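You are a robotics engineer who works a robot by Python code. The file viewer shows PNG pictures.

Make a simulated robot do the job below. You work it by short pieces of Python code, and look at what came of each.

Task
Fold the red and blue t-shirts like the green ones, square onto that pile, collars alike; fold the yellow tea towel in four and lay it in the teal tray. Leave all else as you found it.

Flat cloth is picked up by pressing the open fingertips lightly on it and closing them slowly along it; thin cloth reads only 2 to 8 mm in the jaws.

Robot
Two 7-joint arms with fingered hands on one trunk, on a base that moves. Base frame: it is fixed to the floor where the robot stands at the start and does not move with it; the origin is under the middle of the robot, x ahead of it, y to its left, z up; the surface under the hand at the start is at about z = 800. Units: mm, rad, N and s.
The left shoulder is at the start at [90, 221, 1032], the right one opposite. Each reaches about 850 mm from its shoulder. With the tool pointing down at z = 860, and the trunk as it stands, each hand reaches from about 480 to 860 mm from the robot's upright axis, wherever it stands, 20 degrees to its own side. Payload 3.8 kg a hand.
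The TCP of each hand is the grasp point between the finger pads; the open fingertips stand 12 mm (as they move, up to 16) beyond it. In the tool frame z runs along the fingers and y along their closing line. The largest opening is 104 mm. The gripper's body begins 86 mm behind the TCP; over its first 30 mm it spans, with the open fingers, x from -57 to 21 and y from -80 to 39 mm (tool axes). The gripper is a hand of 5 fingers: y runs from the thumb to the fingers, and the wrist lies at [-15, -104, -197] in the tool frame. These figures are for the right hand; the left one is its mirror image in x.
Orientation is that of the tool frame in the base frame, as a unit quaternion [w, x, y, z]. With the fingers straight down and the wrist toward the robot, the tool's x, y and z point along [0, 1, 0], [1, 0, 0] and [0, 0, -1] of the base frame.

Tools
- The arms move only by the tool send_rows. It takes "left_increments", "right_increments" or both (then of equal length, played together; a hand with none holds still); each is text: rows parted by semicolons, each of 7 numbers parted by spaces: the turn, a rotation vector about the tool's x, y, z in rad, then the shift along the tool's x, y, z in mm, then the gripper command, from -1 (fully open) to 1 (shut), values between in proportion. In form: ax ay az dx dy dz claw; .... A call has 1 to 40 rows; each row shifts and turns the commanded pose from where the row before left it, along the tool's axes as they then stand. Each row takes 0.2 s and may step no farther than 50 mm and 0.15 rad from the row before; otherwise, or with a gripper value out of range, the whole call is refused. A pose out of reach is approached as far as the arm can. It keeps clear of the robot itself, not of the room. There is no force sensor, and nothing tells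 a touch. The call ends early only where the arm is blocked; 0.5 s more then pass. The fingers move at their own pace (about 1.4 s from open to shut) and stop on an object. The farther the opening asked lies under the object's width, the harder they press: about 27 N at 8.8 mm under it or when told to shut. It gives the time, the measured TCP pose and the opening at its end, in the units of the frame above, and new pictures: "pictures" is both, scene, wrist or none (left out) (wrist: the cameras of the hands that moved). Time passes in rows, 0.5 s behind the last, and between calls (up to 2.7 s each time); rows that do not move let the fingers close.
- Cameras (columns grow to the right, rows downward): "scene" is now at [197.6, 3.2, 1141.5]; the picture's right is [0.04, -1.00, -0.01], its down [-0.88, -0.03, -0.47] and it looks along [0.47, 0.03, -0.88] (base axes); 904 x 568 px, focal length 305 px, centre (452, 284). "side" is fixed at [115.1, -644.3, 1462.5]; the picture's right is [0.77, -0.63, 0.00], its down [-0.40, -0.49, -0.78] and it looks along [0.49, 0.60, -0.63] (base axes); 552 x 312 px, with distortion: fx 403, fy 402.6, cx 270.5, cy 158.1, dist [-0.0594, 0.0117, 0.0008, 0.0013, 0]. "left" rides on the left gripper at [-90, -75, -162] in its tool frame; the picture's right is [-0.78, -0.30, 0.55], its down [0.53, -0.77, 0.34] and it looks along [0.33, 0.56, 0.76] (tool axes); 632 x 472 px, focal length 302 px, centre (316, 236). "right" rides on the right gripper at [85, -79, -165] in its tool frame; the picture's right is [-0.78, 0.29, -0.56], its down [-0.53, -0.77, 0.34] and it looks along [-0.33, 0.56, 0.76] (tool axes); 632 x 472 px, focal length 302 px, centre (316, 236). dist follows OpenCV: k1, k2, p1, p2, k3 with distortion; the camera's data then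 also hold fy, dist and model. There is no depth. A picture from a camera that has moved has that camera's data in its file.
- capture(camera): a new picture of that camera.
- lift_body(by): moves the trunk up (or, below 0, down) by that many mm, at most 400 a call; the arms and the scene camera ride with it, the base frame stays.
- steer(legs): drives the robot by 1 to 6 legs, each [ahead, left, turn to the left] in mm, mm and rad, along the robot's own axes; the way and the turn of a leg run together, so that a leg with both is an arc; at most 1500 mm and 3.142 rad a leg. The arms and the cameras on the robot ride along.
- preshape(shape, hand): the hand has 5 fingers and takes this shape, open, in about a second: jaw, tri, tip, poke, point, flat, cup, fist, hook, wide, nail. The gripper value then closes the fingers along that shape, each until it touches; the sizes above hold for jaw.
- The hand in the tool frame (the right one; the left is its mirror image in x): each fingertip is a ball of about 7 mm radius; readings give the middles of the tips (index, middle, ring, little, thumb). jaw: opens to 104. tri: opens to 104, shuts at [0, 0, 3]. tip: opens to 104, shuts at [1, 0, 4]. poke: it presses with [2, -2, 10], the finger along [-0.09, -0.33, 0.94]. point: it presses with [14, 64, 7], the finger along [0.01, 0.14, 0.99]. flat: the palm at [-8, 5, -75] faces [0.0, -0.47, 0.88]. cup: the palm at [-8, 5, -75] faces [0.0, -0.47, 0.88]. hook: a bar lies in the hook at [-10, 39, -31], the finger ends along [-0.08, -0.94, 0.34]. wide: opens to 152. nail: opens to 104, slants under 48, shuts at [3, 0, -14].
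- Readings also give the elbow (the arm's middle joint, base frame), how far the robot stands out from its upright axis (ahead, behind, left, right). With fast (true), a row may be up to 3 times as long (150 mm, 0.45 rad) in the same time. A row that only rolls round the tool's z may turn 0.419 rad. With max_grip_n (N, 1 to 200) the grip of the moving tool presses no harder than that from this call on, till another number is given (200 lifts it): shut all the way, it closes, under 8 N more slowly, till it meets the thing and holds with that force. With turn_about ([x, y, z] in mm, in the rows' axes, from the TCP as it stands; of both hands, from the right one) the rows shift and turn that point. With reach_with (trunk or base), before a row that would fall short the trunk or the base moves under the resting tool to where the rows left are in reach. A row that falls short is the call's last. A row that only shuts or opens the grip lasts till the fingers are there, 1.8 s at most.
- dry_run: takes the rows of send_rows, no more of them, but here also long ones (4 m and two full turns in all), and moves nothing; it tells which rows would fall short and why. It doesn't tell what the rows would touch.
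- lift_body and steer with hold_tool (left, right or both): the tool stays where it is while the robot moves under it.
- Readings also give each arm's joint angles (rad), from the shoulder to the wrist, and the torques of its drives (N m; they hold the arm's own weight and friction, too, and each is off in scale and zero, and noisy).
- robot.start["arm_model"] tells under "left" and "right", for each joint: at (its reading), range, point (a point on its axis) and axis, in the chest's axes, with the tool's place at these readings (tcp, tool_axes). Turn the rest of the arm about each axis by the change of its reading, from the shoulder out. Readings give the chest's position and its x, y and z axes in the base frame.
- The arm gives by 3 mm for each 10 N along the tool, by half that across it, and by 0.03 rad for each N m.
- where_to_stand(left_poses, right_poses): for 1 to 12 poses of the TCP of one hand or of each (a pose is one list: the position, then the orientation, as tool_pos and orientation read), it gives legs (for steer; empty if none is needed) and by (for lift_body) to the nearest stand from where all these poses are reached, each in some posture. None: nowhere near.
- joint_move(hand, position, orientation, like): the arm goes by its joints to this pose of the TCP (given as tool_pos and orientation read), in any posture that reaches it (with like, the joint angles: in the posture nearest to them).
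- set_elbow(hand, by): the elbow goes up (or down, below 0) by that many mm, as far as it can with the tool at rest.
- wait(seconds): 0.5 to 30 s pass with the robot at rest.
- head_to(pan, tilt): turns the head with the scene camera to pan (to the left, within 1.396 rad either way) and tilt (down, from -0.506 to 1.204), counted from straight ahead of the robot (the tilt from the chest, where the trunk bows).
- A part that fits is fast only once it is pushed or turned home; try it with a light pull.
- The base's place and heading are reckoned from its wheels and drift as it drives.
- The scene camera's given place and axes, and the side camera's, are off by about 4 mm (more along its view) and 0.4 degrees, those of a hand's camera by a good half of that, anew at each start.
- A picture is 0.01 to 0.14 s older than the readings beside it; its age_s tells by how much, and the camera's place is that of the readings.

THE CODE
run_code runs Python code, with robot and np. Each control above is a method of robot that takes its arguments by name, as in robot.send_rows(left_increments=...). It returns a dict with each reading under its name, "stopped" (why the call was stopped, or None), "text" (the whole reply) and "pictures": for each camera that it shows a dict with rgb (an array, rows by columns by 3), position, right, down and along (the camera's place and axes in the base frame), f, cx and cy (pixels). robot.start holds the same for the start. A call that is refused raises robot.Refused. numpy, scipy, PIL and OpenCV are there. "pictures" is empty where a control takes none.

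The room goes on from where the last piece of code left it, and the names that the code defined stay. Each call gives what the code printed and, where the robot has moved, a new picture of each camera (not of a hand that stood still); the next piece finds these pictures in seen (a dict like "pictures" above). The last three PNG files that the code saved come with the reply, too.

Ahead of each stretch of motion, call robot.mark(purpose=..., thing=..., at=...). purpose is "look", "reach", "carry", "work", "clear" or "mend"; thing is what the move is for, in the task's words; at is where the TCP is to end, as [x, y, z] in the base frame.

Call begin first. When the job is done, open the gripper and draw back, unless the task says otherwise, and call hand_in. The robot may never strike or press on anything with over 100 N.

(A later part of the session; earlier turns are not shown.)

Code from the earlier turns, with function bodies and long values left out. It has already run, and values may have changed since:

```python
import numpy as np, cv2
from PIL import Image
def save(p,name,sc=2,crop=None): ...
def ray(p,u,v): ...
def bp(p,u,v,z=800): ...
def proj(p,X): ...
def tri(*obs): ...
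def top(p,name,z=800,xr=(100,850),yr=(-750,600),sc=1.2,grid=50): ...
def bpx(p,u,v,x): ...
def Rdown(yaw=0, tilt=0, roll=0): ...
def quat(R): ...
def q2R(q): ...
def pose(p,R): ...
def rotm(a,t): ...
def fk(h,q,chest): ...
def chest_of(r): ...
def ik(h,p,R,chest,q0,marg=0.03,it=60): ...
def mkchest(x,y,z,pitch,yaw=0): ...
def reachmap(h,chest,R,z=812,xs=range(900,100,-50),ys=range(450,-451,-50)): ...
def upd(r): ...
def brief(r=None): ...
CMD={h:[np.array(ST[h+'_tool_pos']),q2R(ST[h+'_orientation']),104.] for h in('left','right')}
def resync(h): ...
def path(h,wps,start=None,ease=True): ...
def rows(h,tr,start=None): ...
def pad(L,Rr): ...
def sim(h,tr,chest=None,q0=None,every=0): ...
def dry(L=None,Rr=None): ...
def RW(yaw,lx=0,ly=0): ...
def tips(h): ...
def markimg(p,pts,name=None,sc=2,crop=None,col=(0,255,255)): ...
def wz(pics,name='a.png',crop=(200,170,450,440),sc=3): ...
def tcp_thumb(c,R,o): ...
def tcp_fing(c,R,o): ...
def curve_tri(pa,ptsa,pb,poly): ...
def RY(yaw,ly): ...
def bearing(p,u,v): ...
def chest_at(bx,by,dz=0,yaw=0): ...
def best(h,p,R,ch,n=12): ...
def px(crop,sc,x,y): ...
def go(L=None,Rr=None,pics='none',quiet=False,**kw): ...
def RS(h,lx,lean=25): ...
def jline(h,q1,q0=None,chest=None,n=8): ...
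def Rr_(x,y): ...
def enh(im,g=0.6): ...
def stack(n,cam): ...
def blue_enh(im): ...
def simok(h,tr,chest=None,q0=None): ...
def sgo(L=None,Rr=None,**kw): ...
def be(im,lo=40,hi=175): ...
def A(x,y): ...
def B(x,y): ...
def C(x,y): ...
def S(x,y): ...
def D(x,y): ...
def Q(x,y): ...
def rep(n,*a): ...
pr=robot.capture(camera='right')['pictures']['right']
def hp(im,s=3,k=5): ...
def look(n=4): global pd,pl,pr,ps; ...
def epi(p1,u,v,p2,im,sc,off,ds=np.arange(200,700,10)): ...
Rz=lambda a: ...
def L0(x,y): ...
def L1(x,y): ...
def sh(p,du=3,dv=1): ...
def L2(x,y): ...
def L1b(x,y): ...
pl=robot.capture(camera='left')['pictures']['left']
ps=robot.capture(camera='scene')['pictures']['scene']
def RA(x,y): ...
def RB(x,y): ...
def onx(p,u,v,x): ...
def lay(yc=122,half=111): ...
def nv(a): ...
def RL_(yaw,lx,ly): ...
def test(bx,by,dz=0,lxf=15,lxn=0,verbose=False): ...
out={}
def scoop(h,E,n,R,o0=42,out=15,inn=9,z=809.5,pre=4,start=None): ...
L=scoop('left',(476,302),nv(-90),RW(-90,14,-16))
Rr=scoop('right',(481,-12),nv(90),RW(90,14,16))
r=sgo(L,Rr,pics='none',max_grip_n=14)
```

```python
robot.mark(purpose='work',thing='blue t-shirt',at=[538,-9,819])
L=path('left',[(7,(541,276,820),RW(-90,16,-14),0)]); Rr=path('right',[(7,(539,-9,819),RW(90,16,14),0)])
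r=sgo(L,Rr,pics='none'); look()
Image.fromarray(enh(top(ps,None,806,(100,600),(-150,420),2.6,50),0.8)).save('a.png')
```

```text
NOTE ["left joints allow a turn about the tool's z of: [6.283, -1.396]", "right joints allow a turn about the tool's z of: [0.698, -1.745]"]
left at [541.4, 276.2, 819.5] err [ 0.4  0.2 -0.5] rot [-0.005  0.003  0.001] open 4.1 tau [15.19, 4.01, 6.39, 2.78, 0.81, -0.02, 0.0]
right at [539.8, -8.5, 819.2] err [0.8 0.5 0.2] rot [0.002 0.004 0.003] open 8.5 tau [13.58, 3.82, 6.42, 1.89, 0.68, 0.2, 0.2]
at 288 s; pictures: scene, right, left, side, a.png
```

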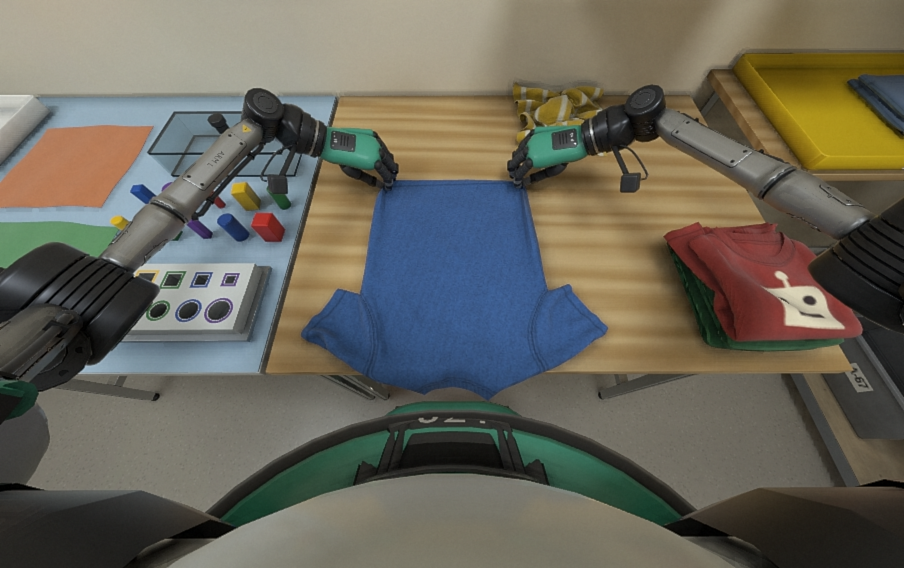

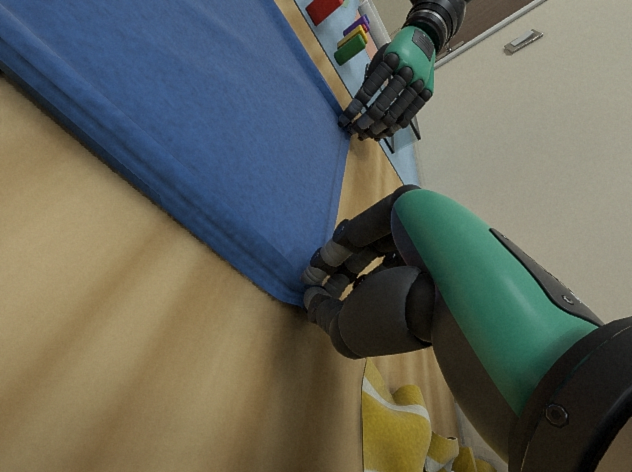

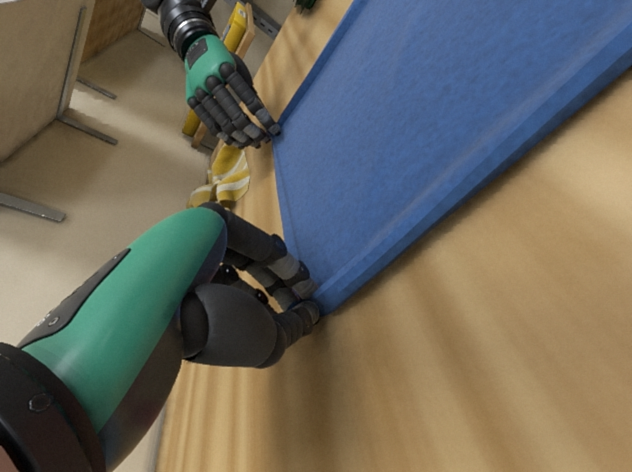

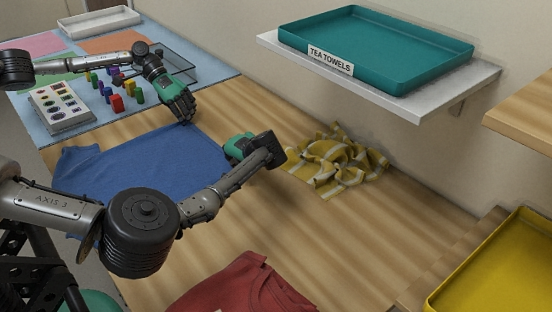

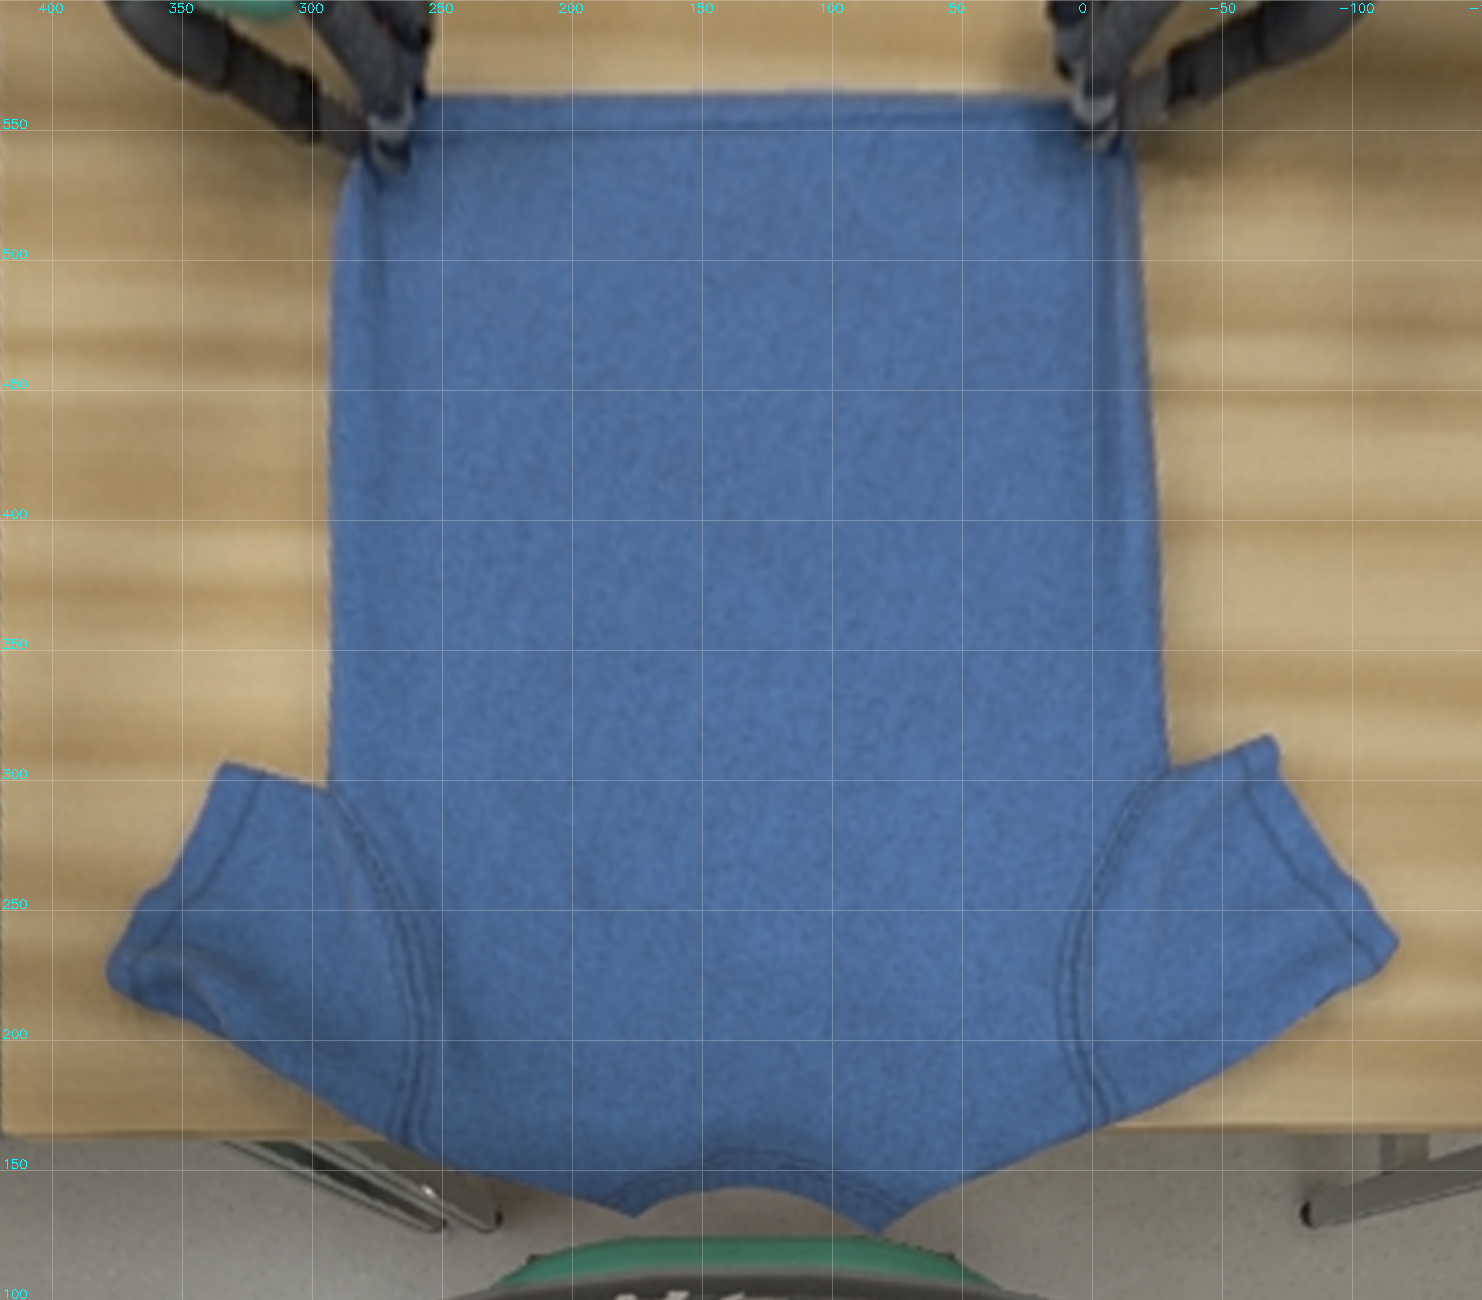

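```python
def unscoop(h,n,o=36,back=18,up=35,z=811.5):
    p,R,_=CMD[h]; c=p+R@np.array([0,-9,2.7]); c[2]=min(c[2],max(z,c[2]-3))
    return path(h,[(3,tcp_thumb(c-np.r_[4*n,0],R,o),R,o),(2,tcp_thumb(c-np.r_[back*n,-3],R,o+4),R,o+4),(2,tcp_thumb(c-np.r_[(back+2)*n,-up],R,o+4),R,o+4)])
rel=unscoop('right',nv(90))
ES=np.array([249,364.]); ns=nv(62); RS_=RW(62,0,0); o=40
pf=tcp_fing(np.r_[ES+12*ns,850],RS_,o)
app=path('right',[(6,(400,130,895),RW(80,8,6),o),(8,pf,RS_,o)],start=rel[-1])
print(pf,rows('right',rel+app)[1]); q=sim('right',rel+app,every=4); dry(None,rel+app)
```

```text
[241.95792656 350.75578611 854.        ] [np.float64(36.41042562385714), np.float64(0.04648590187953947)]
0 [538.  -1. 819.] [ 1.13  0.74 -1.22  1.21  2.1  -0.95 -1.65] elb [ 205. -261. 1052.] wr [ 507. -151.  983.]
4 [538.  -9. 823.] [ 1.13  0.75 -1.21  1.21  2.1  -0.96 -1.65] elb [ 202. -265. 1054.] wr [ 506. -158.  987.]
8 [490.  34. 876.] [ 1.23  0.88 -1.3   1.6   1.94 -0.83 -1.21] elb [ 189. -294. 1083.] wr [ 458. -108. 1047.]
12 [400. 130. 895.] [ 1.39  0.83 -1.5   1.97  1.46 -0.74 -0.36] elb [ 209. -281. 1105.] wr [ 371.    4. 1078.]
16 [318. 236. 886.] [ 1.38  0.52 -1.56  2.08  0.94 -0.92  0.41] elb [ 254. -205. 1085.] wr [ 284.  123. 1077.]
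20 [242. 351. 854.] [ 1.26  0.06 -1.63  1.88  0.68 -1.17  0.83] elb [ 265.  -72. 1045.] wr [ 206.  251. 1051.]
right sim bad [] min elbow z 1045 q end [ 1.26  0.06 -1.63  1.88  0.68 -1.17  0.83]
right 21 max step [36.41   0.046]
every row is in reach
right fingertips at the last pose, as now bent (base frame): [[242.0, 363.0, 850.0], [257.0, 355.0, 852.0], [269.0, 344.0, 854.0], [284.0, 339.0, 866.0], [241.0, 349.0, 854.0]]
at 288 s; pictures: scene, side
```

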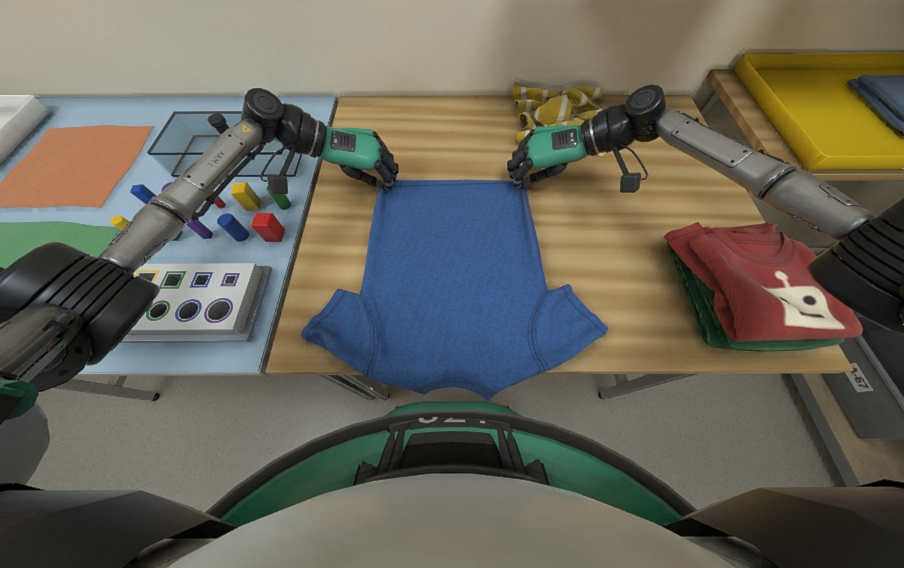

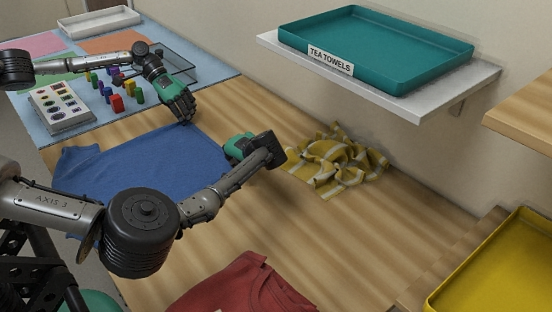

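```python
robot.mark(purpose='reach',thing='blue t-shirt',at=[240,345,815])
r=sgo(None,rel+app,pics='none'); look()
Image.fromarray(enh(top(ps,None,806,(100,600),(-150,420),2.0,50),0.8)).save('a.png')
save(enh(markimg(pr,tips('right'),None,3,(130,130,460,460)),.7),'b.png',1.3)
```

```text
NOTE ["right joints allow a turn about the tool's z of: [1.396, -1.92]"]
right at [242.5, 350.8, 854.3] err [0.5 0.  0.3] rot [-0.004 -0.001  0.002] open 38.1 tau [9.55, -3.31, 6.63, 2.63, -0.57, 0.42, 0.13]
at 293 s; pictures: scene, right, side, a.png, b.png
```

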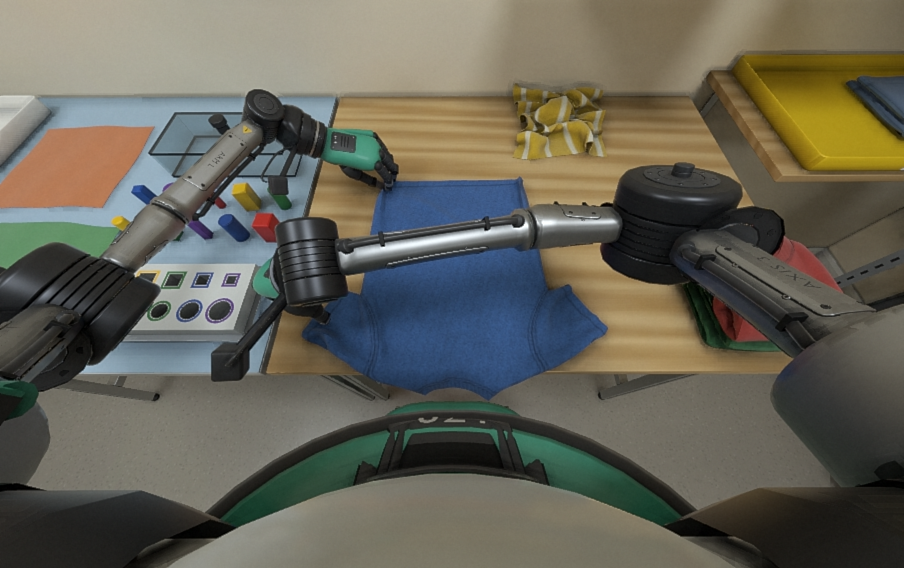

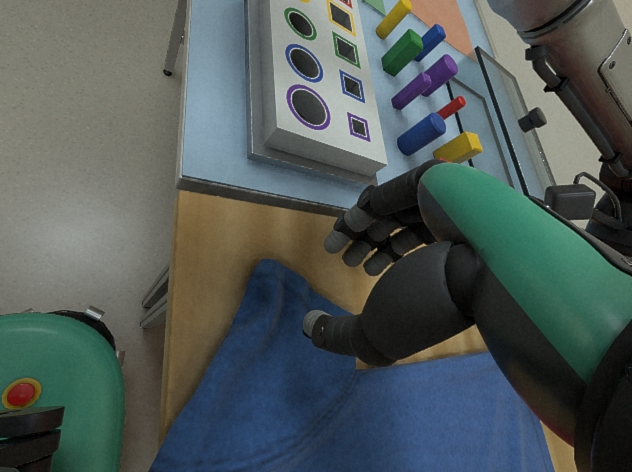

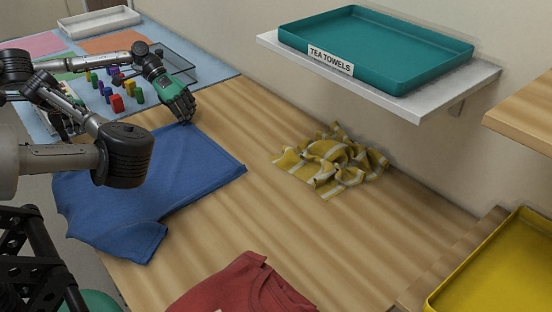

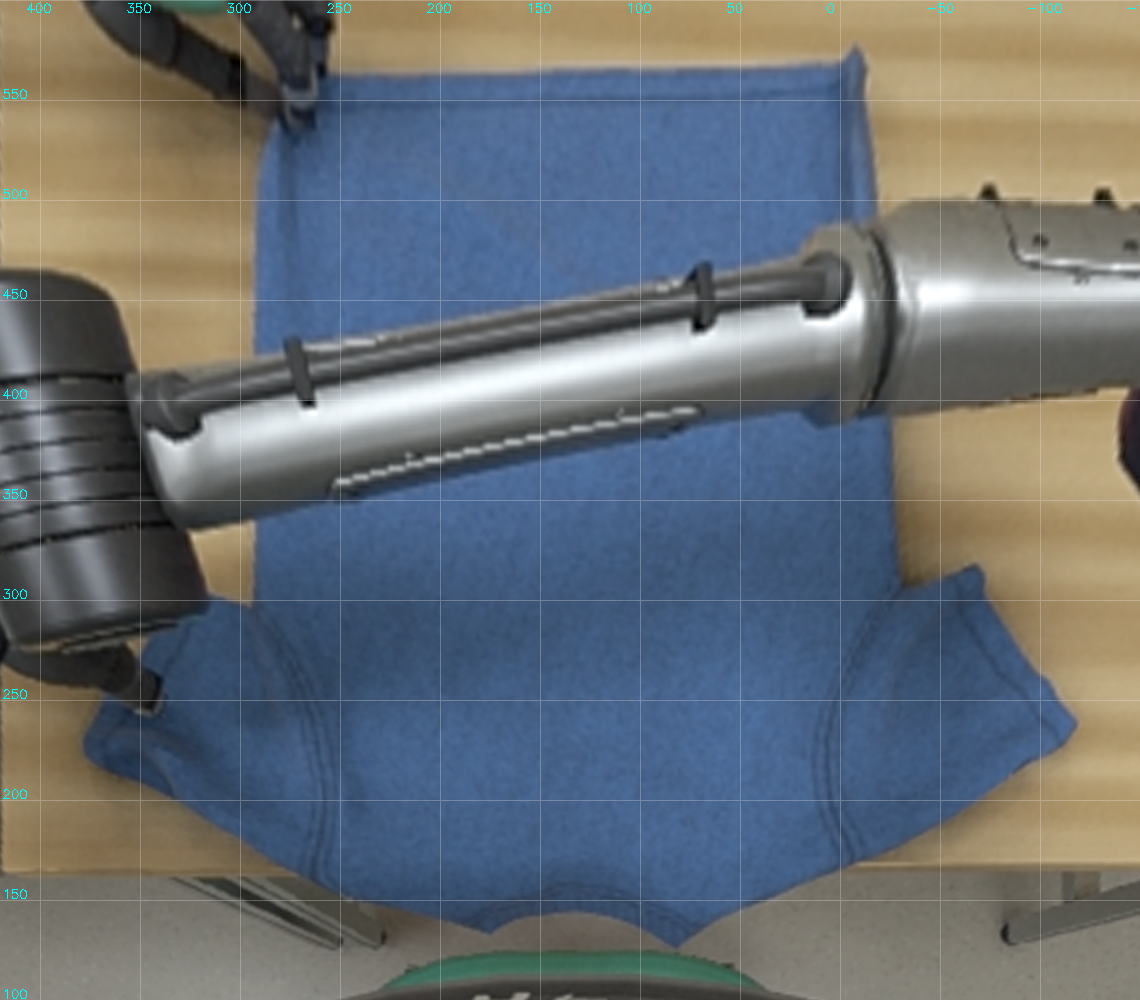

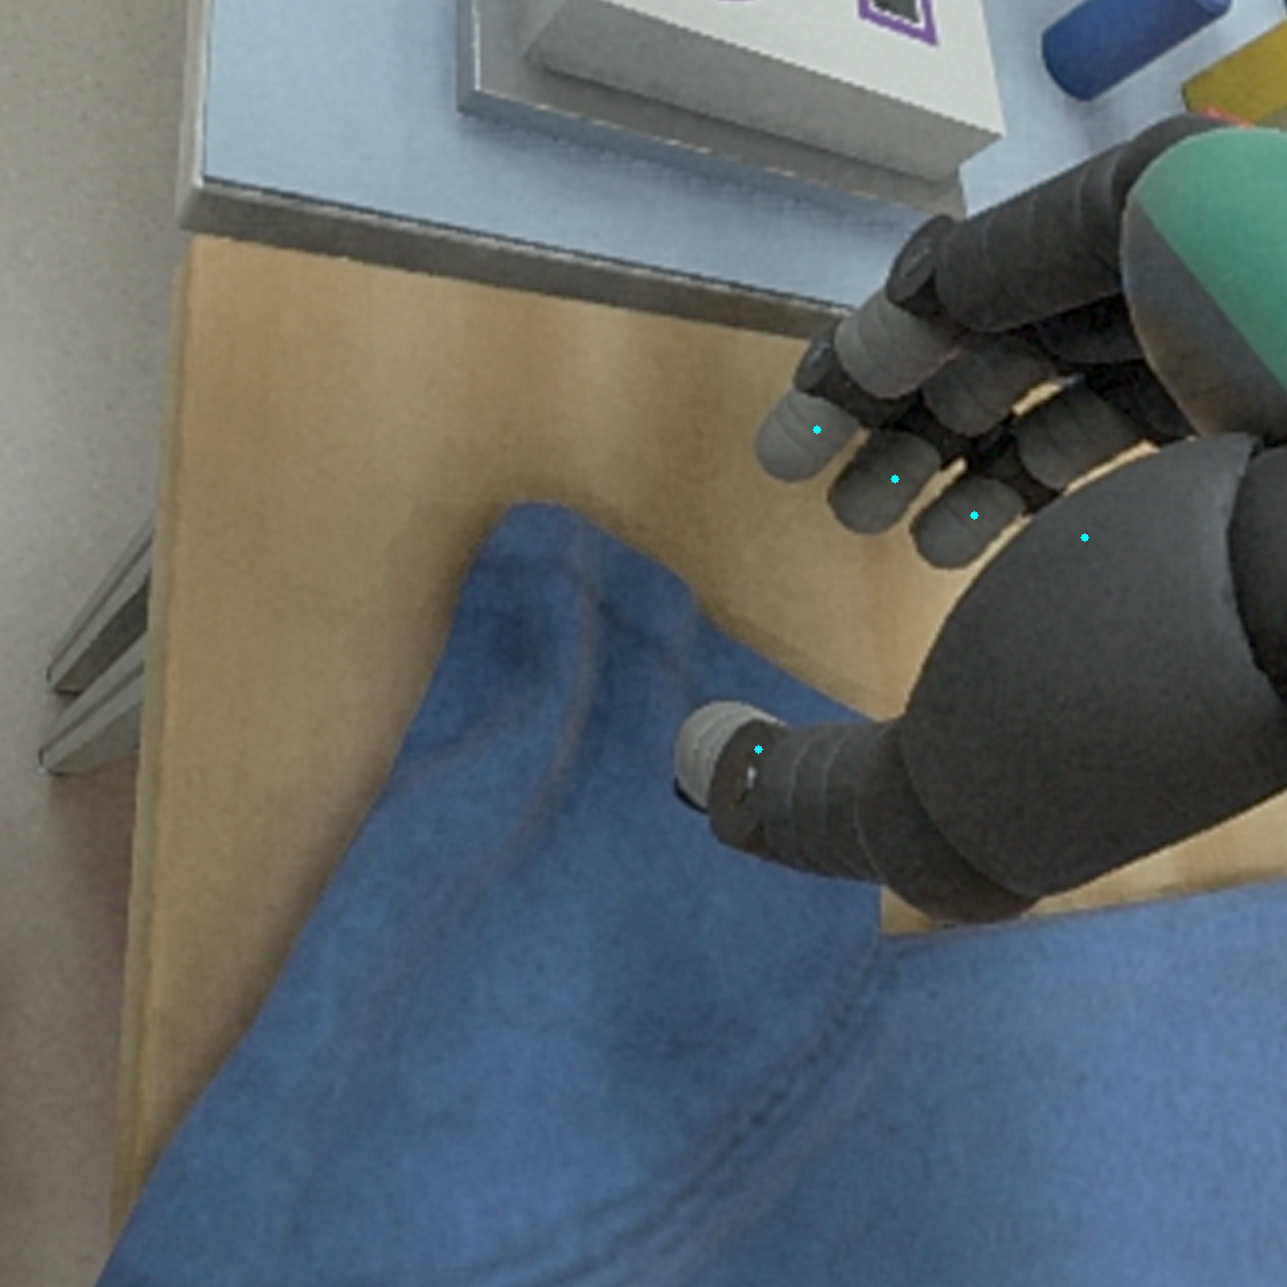

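```python
def archpinch(h,E,n,R,o0=36,out=11,z=810.5,pre=4,start=None,creep=3):
    # thumb inside (stationary), fingers outside; n = outward normal = tool y
    E=np.array(E,float); p=tcp_fing(np.r_[E+out*n,z],R,o0); c=p+R@np.array([0,-(o0/2+7.5),2.7])
    tr=path(h,[(pre,p,R,o0)],start=start)
    for k,f in enumerate([.88,.75,.62,.49,.36,.23,.1,0]):
        tr.append([tcp_thumb(c+np.r_[creep*(k+1)/8*n,0],R,o0*f),R,o0*f])
    return tr+[tr[-1]]*2
Rr=archpinch('right',(249,362),ns,RW(62,0,0),z=809)
print(Rr[3][0],Rr[-1][0])
r=sgo(None,Rr,pics='none',max_grip_n=13); look()
save(enh(markimg(pr,[],None,3,(130,130,460,460)),.7),'b.png',1.3); print(tips('right').round())
```

```text
[242.42739812 349.6387337  813.        ] [235.38532468 336.39451981 813.        ]
NOTE ["right joints allow a turn about the tool's z of: [1.396, -2.094]"]
right at [236.1, 336.9, 814.7] err [0.7 0.5 1.7] rot [ 0.002 -0.     0.002] open 11.1 tau [8.09, -2.19, 4.42, 2.29, 0.15, -0.12, 0.09]
[[235. 348. 812.]
 [251. 342. 812.]
 [264. 330. 814.]
 [280. 326. 827.]
 [234. 334. 814.]]
at 296 s; pictures: scene, right, side, b.png
```

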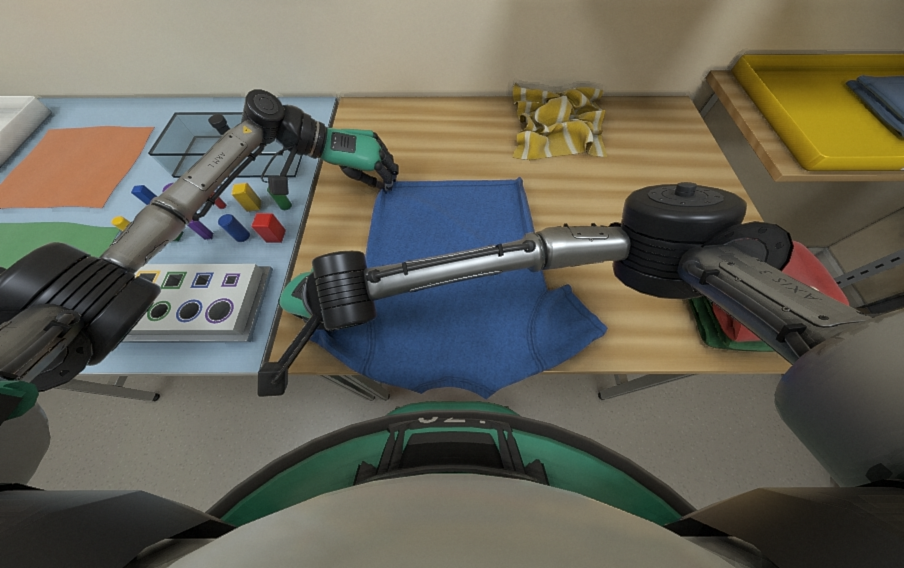

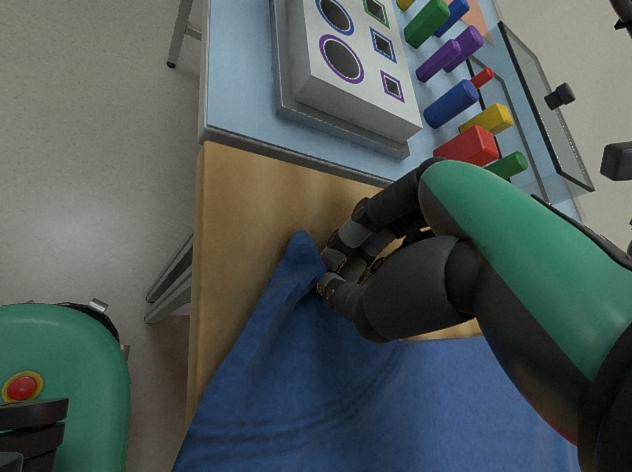

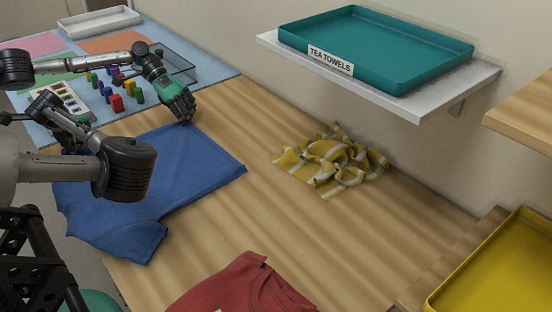

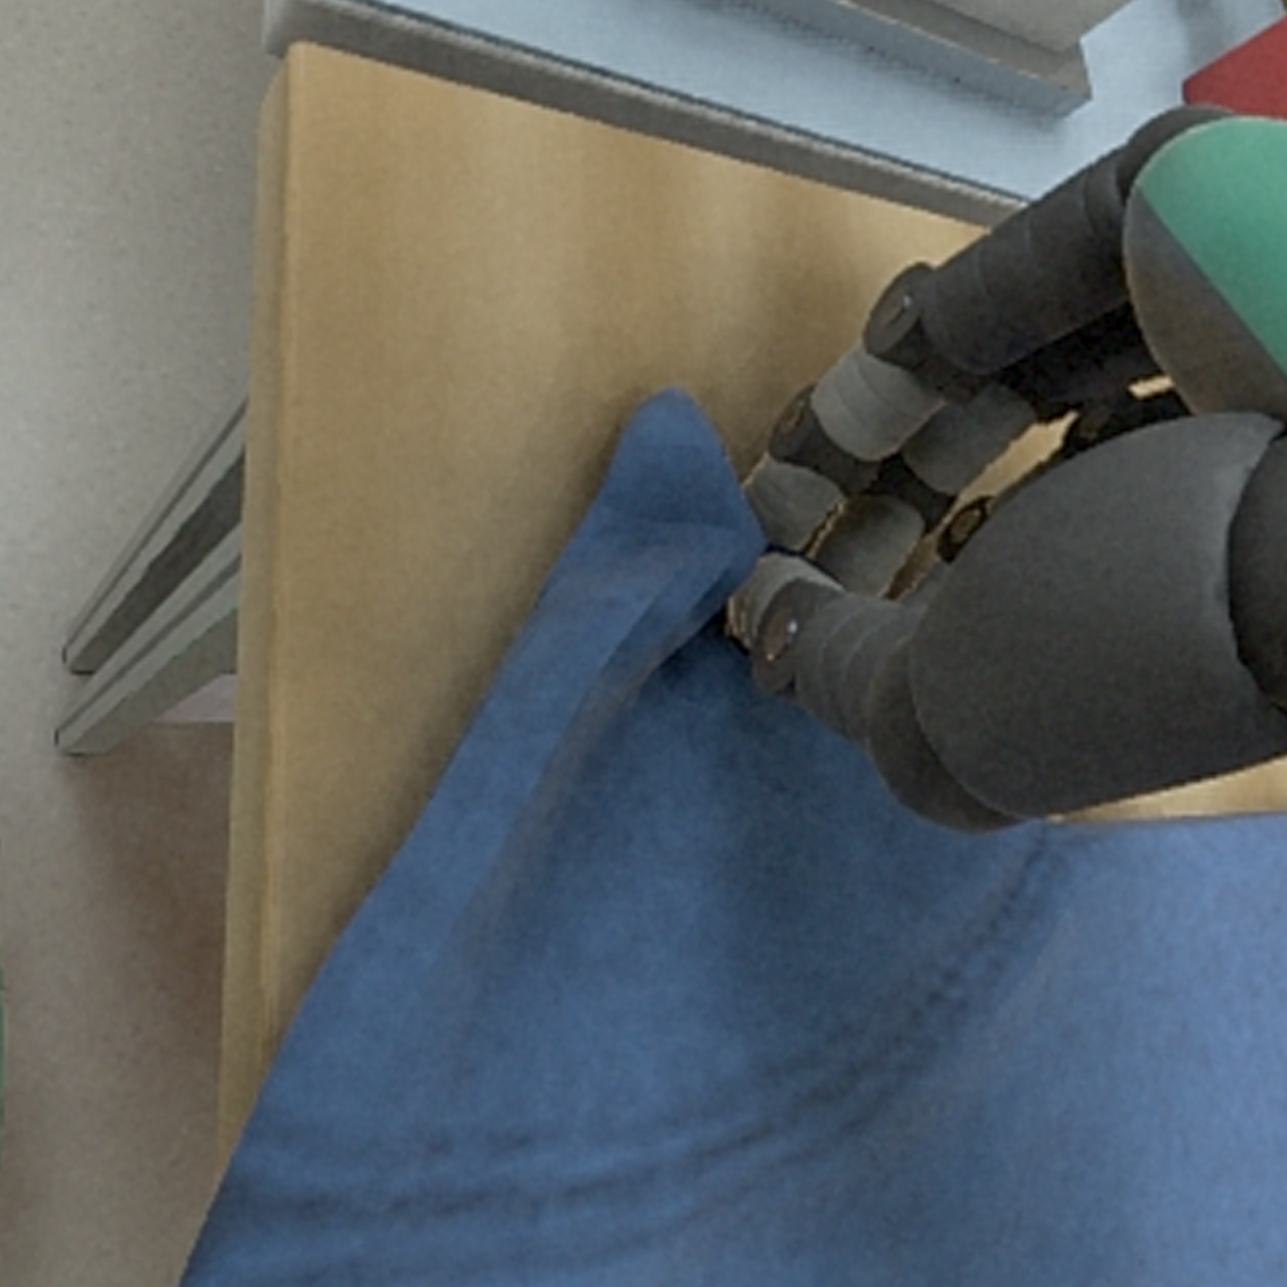

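```python
L=path('left',[(4,(541,250,846),RW(-90,16,-2),0),(3,(541,222,862),RW(-90,16,10),0),(4,(541,188,846),RW(-90,16,22),0),(4,(541,167,826),RW(-90,16,30),0)])
Rr=path('right',[(4,(236,282,868),RW(74,0,6),0),(3,(236,226,908),RW(86,0,14),0),(4,(236,158,872),RW(102,0,24),0),(4,(236,114,828),RW(112,0,30),0)])
sim('left',L,every=5); sim('right',Rr,every=5); dry(L,Rr)
```

```text
0 [541. 271. 827.] [ 0.92  0.6  -0.78  1.22 -1.47  1.14  1.64] elb [ 192.  504. 1008.] wr [508. 411. 998.]
5 [541. 232. 859.] [ 1.09  0.55 -0.97  1.39 -1.82  1.18  2.09] elb [ 220.  489. 1035.] wr [ 498.  315. 1062.]
10 [541. 188. 846.] [ 1.2   0.36 -1.15  1.3  -2.09  1.28  2.36] elb [ 252.  434. 1048.] wr [ 494.  211. 1063.]
left sim bad [] min elbow z 1008 q end [ 1.24  0.22 -1.24  1.17 -2.2   1.32  2.44]
0 [236. 325. 827.] [ 1.2   0.17 -1.66  1.95  0.61 -1.08  0.78] elb [ 255. -107. 1029.] wr [ 205.  219. 1021.]
5 [236. 245. 901.] [ 1.35  0.6  -1.61  2.27  0.97 -0.76  0.35] elb [ 242. -226. 1083.] wr [ 236.  103. 1073.]
10 [236. 158. 872.] [ 1.27  0.99 -1.68  2.24  1.92 -0.48 -1.06] elb [ 166. -314. 1091.] wr [ 272.  -13. 1012.]
right sim bad [] min elbow z 1029 q end [ 1.01  1.07 -1.53  2.09  2.26 -0.67 -1.73]
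left 15 max step [11.694  0.07 ]
right 15 max step [25.367  0.084]
every row is in reach
left fingertips at the last pose, as now bent (base frame): [[538.0, 161.0, 817.0], [554.0, 162.0, 822.0], [568.0, 165.0, 832.0], [581.0, 156.0, 845.0], [540.0, 173.0, 826.0]]
right fingertips at the last pose, as now bent (base frame): [[227.0, 121.0, 829.0], [243.0, 127.0, 832.0], [259.0, 128.0, 836.0], [273.0, 130.0, 851.0], [237.0, 110.0, 826.0]]
at 296 s; pictures: scene, side
```

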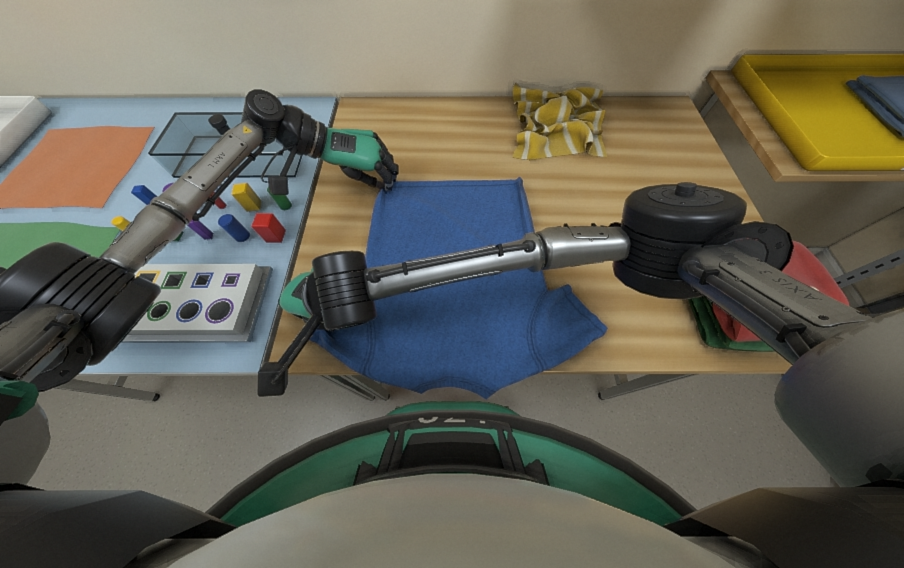

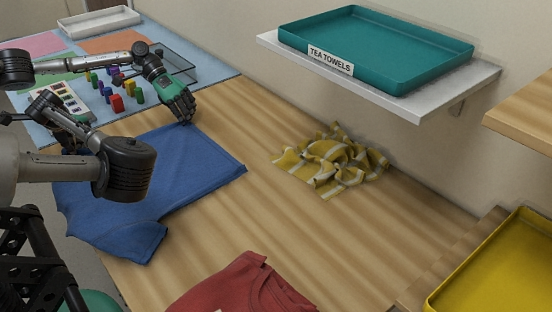

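```python
L=path('left',[(4,(541,251,845),RW(-90,16,-2),0),(3,(541,224,860),RW(-90,16,10),0),(4,(541,193,846),RW(-90,16,22),0),(4,(541,175,829),RW(-90,16,30),0)])
Rr=path('right',[(4,(236,283,867),RW(74,0,6),0),(3,(236,229,905),RW(86,0,14),0),(4,(236,166,872),RW(102,0,24),0),(4,(236,124,831),RW(112,0,30),0)])
robot.mark(purpose='work',thing='blue t-shirt',at=[236,114,828])
r=sgo(L,Rr,pics='none'); look()
Image.fromarray(enh(top(ps,None,812,(100,600),(-150,420),2.6,50),0.8)).save('a.png')
```

```text
NOTE ["left joints allow a turn about the tool's z of: [0.698, -0.524]", "right joints allow a turn about the tool's z of: [0.698, -3.665]"]
left at [541.5, 175.9, 829.5] err [0.5 0.9 0.5] rot [-0.003  0.001 -0.   ] open 4.1 tau [16.09, -0.36, 6.4, 1.96, 0.01, -0.15, -0.02]
right at [236.9, 124.0, 831.1] err [0.9 0.  0.1] rot [ 0.001  0.004 -0.002] open 7.4 tau [8.36, 2.54, 5.23, 3.15, 0.61, 0.0, 0.21]
at 300 s; pictures: scene, right, left, side, a.png
```

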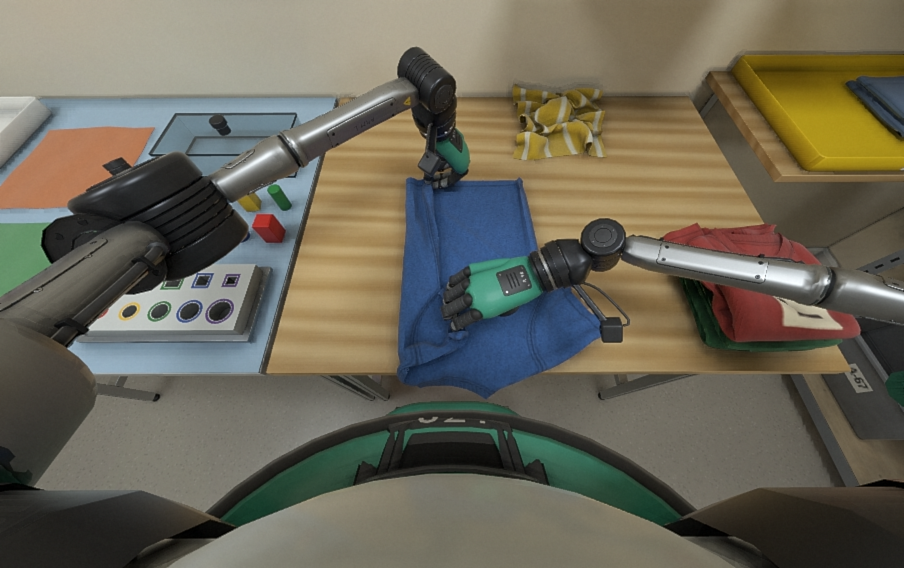

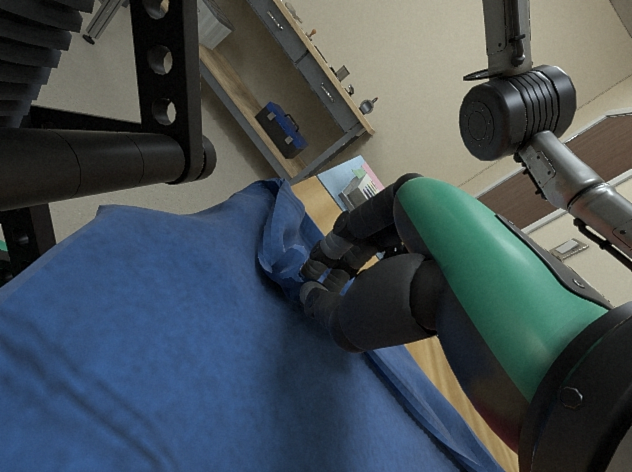

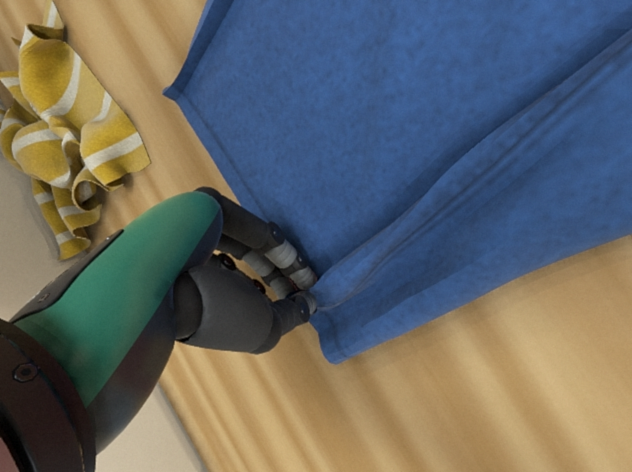

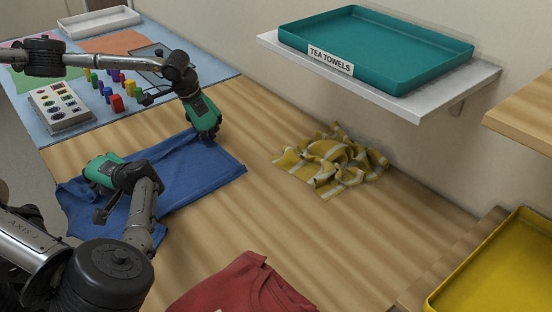

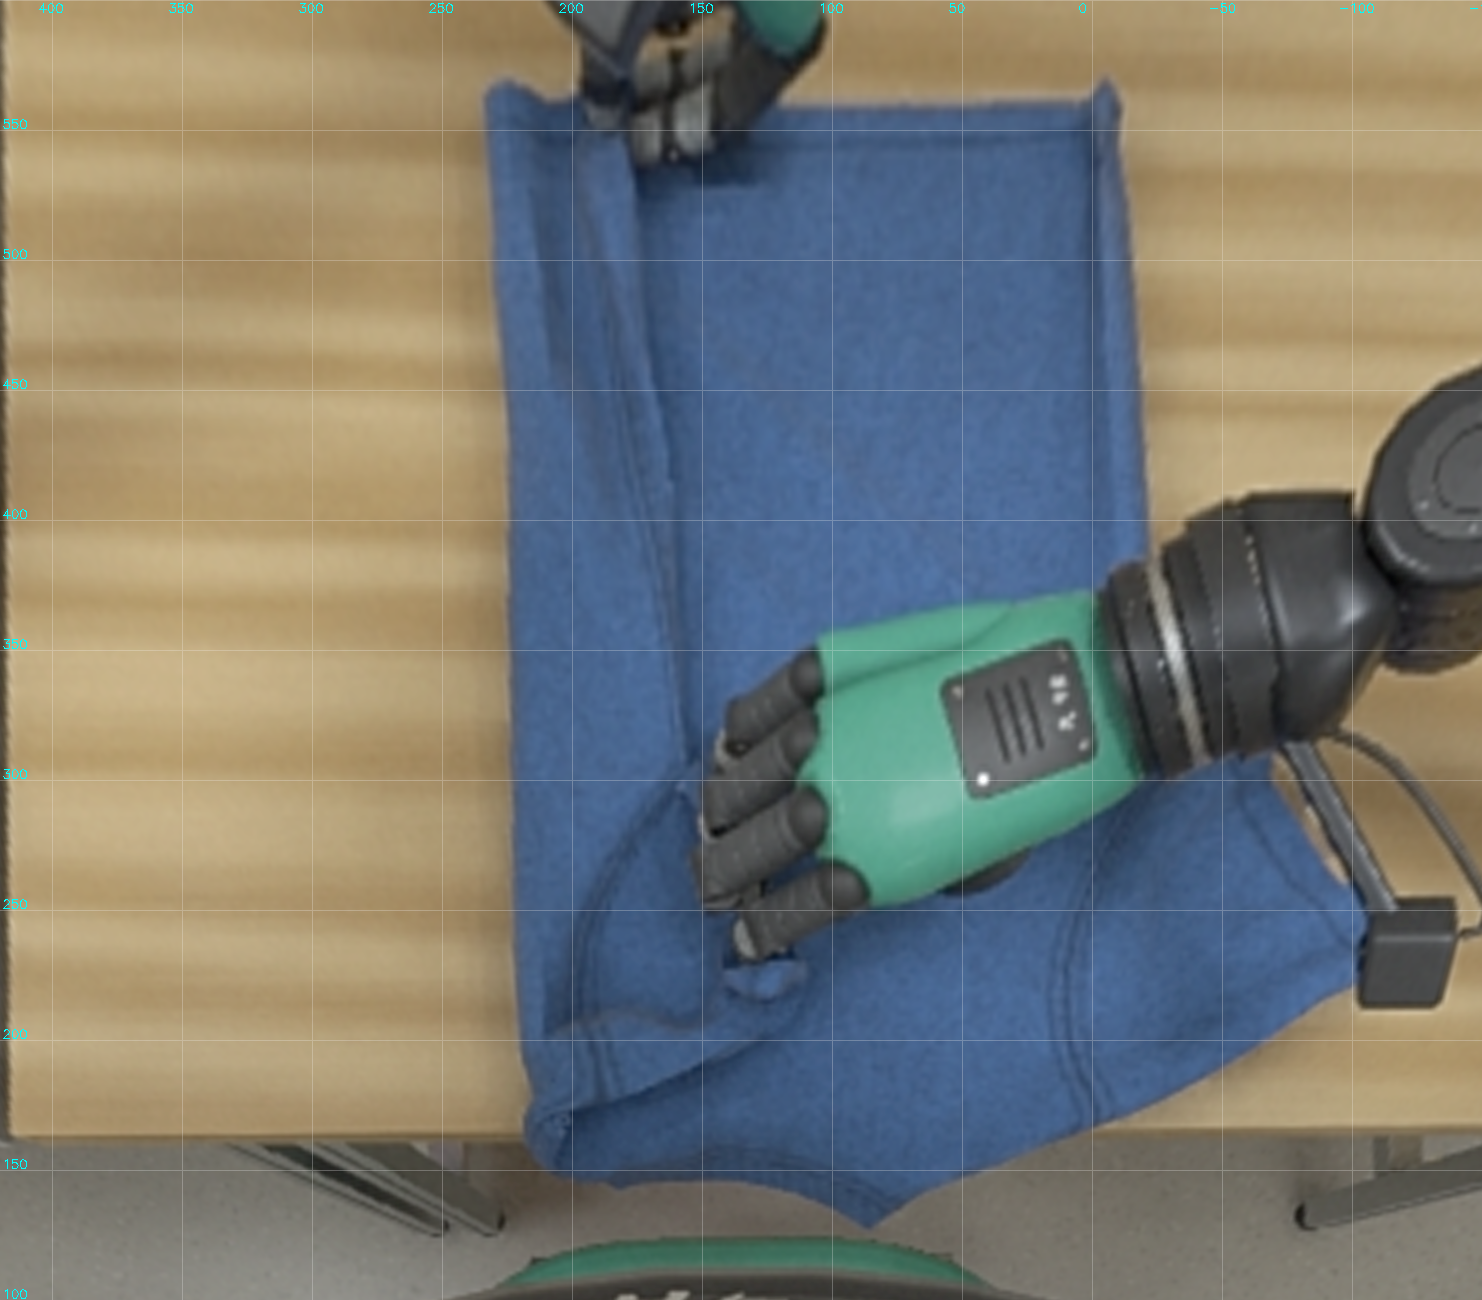

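```python
L=path('left',[(4,(541,150,826),RW(-90,16,34),0)])
Rr=path('right',[(4,(228,117,827),RW(112,0,36),0)])
r=sgo(L,Rr,pics='none'); look()
Image.fromarray(enh(top(ps,None,812,(100,600),(-50,300),2.8,50),0.8)).save('a.png')
Image.fromarray(enh(np.hstack([markimg(pl,[],None,3,(200,170,500,420)),markimg(pr,[],None,3,(170,130,470,380))]),.7)).save('b.png')
```

```text
NOTE ["left joints allow a turn about the tool's z of: [0.524, -0.524]", "right joints allow a turn about the tool's z of: [1.571, -3.491]"]
left at [541.2, 150.5, 825.9] err [ 0.2  0.5 -0.1] rot [-0.005  0.003 -0.001] open 4.1 tau [16.23, 0.54, 6.56, 2.09, -0.18, -0.16, 0.03]
right at [228.5, 116.8, 827.6] err [ 0.5 -0.2  0.6] rot [-0.003 -0.    -0.001] open 4.8 tau [7.12, 4.1, 5.12, 3.23, 0.69, -0.23, 0.2]
at 301 s; pictures: scene, right, left, side, a.png, b.png
```

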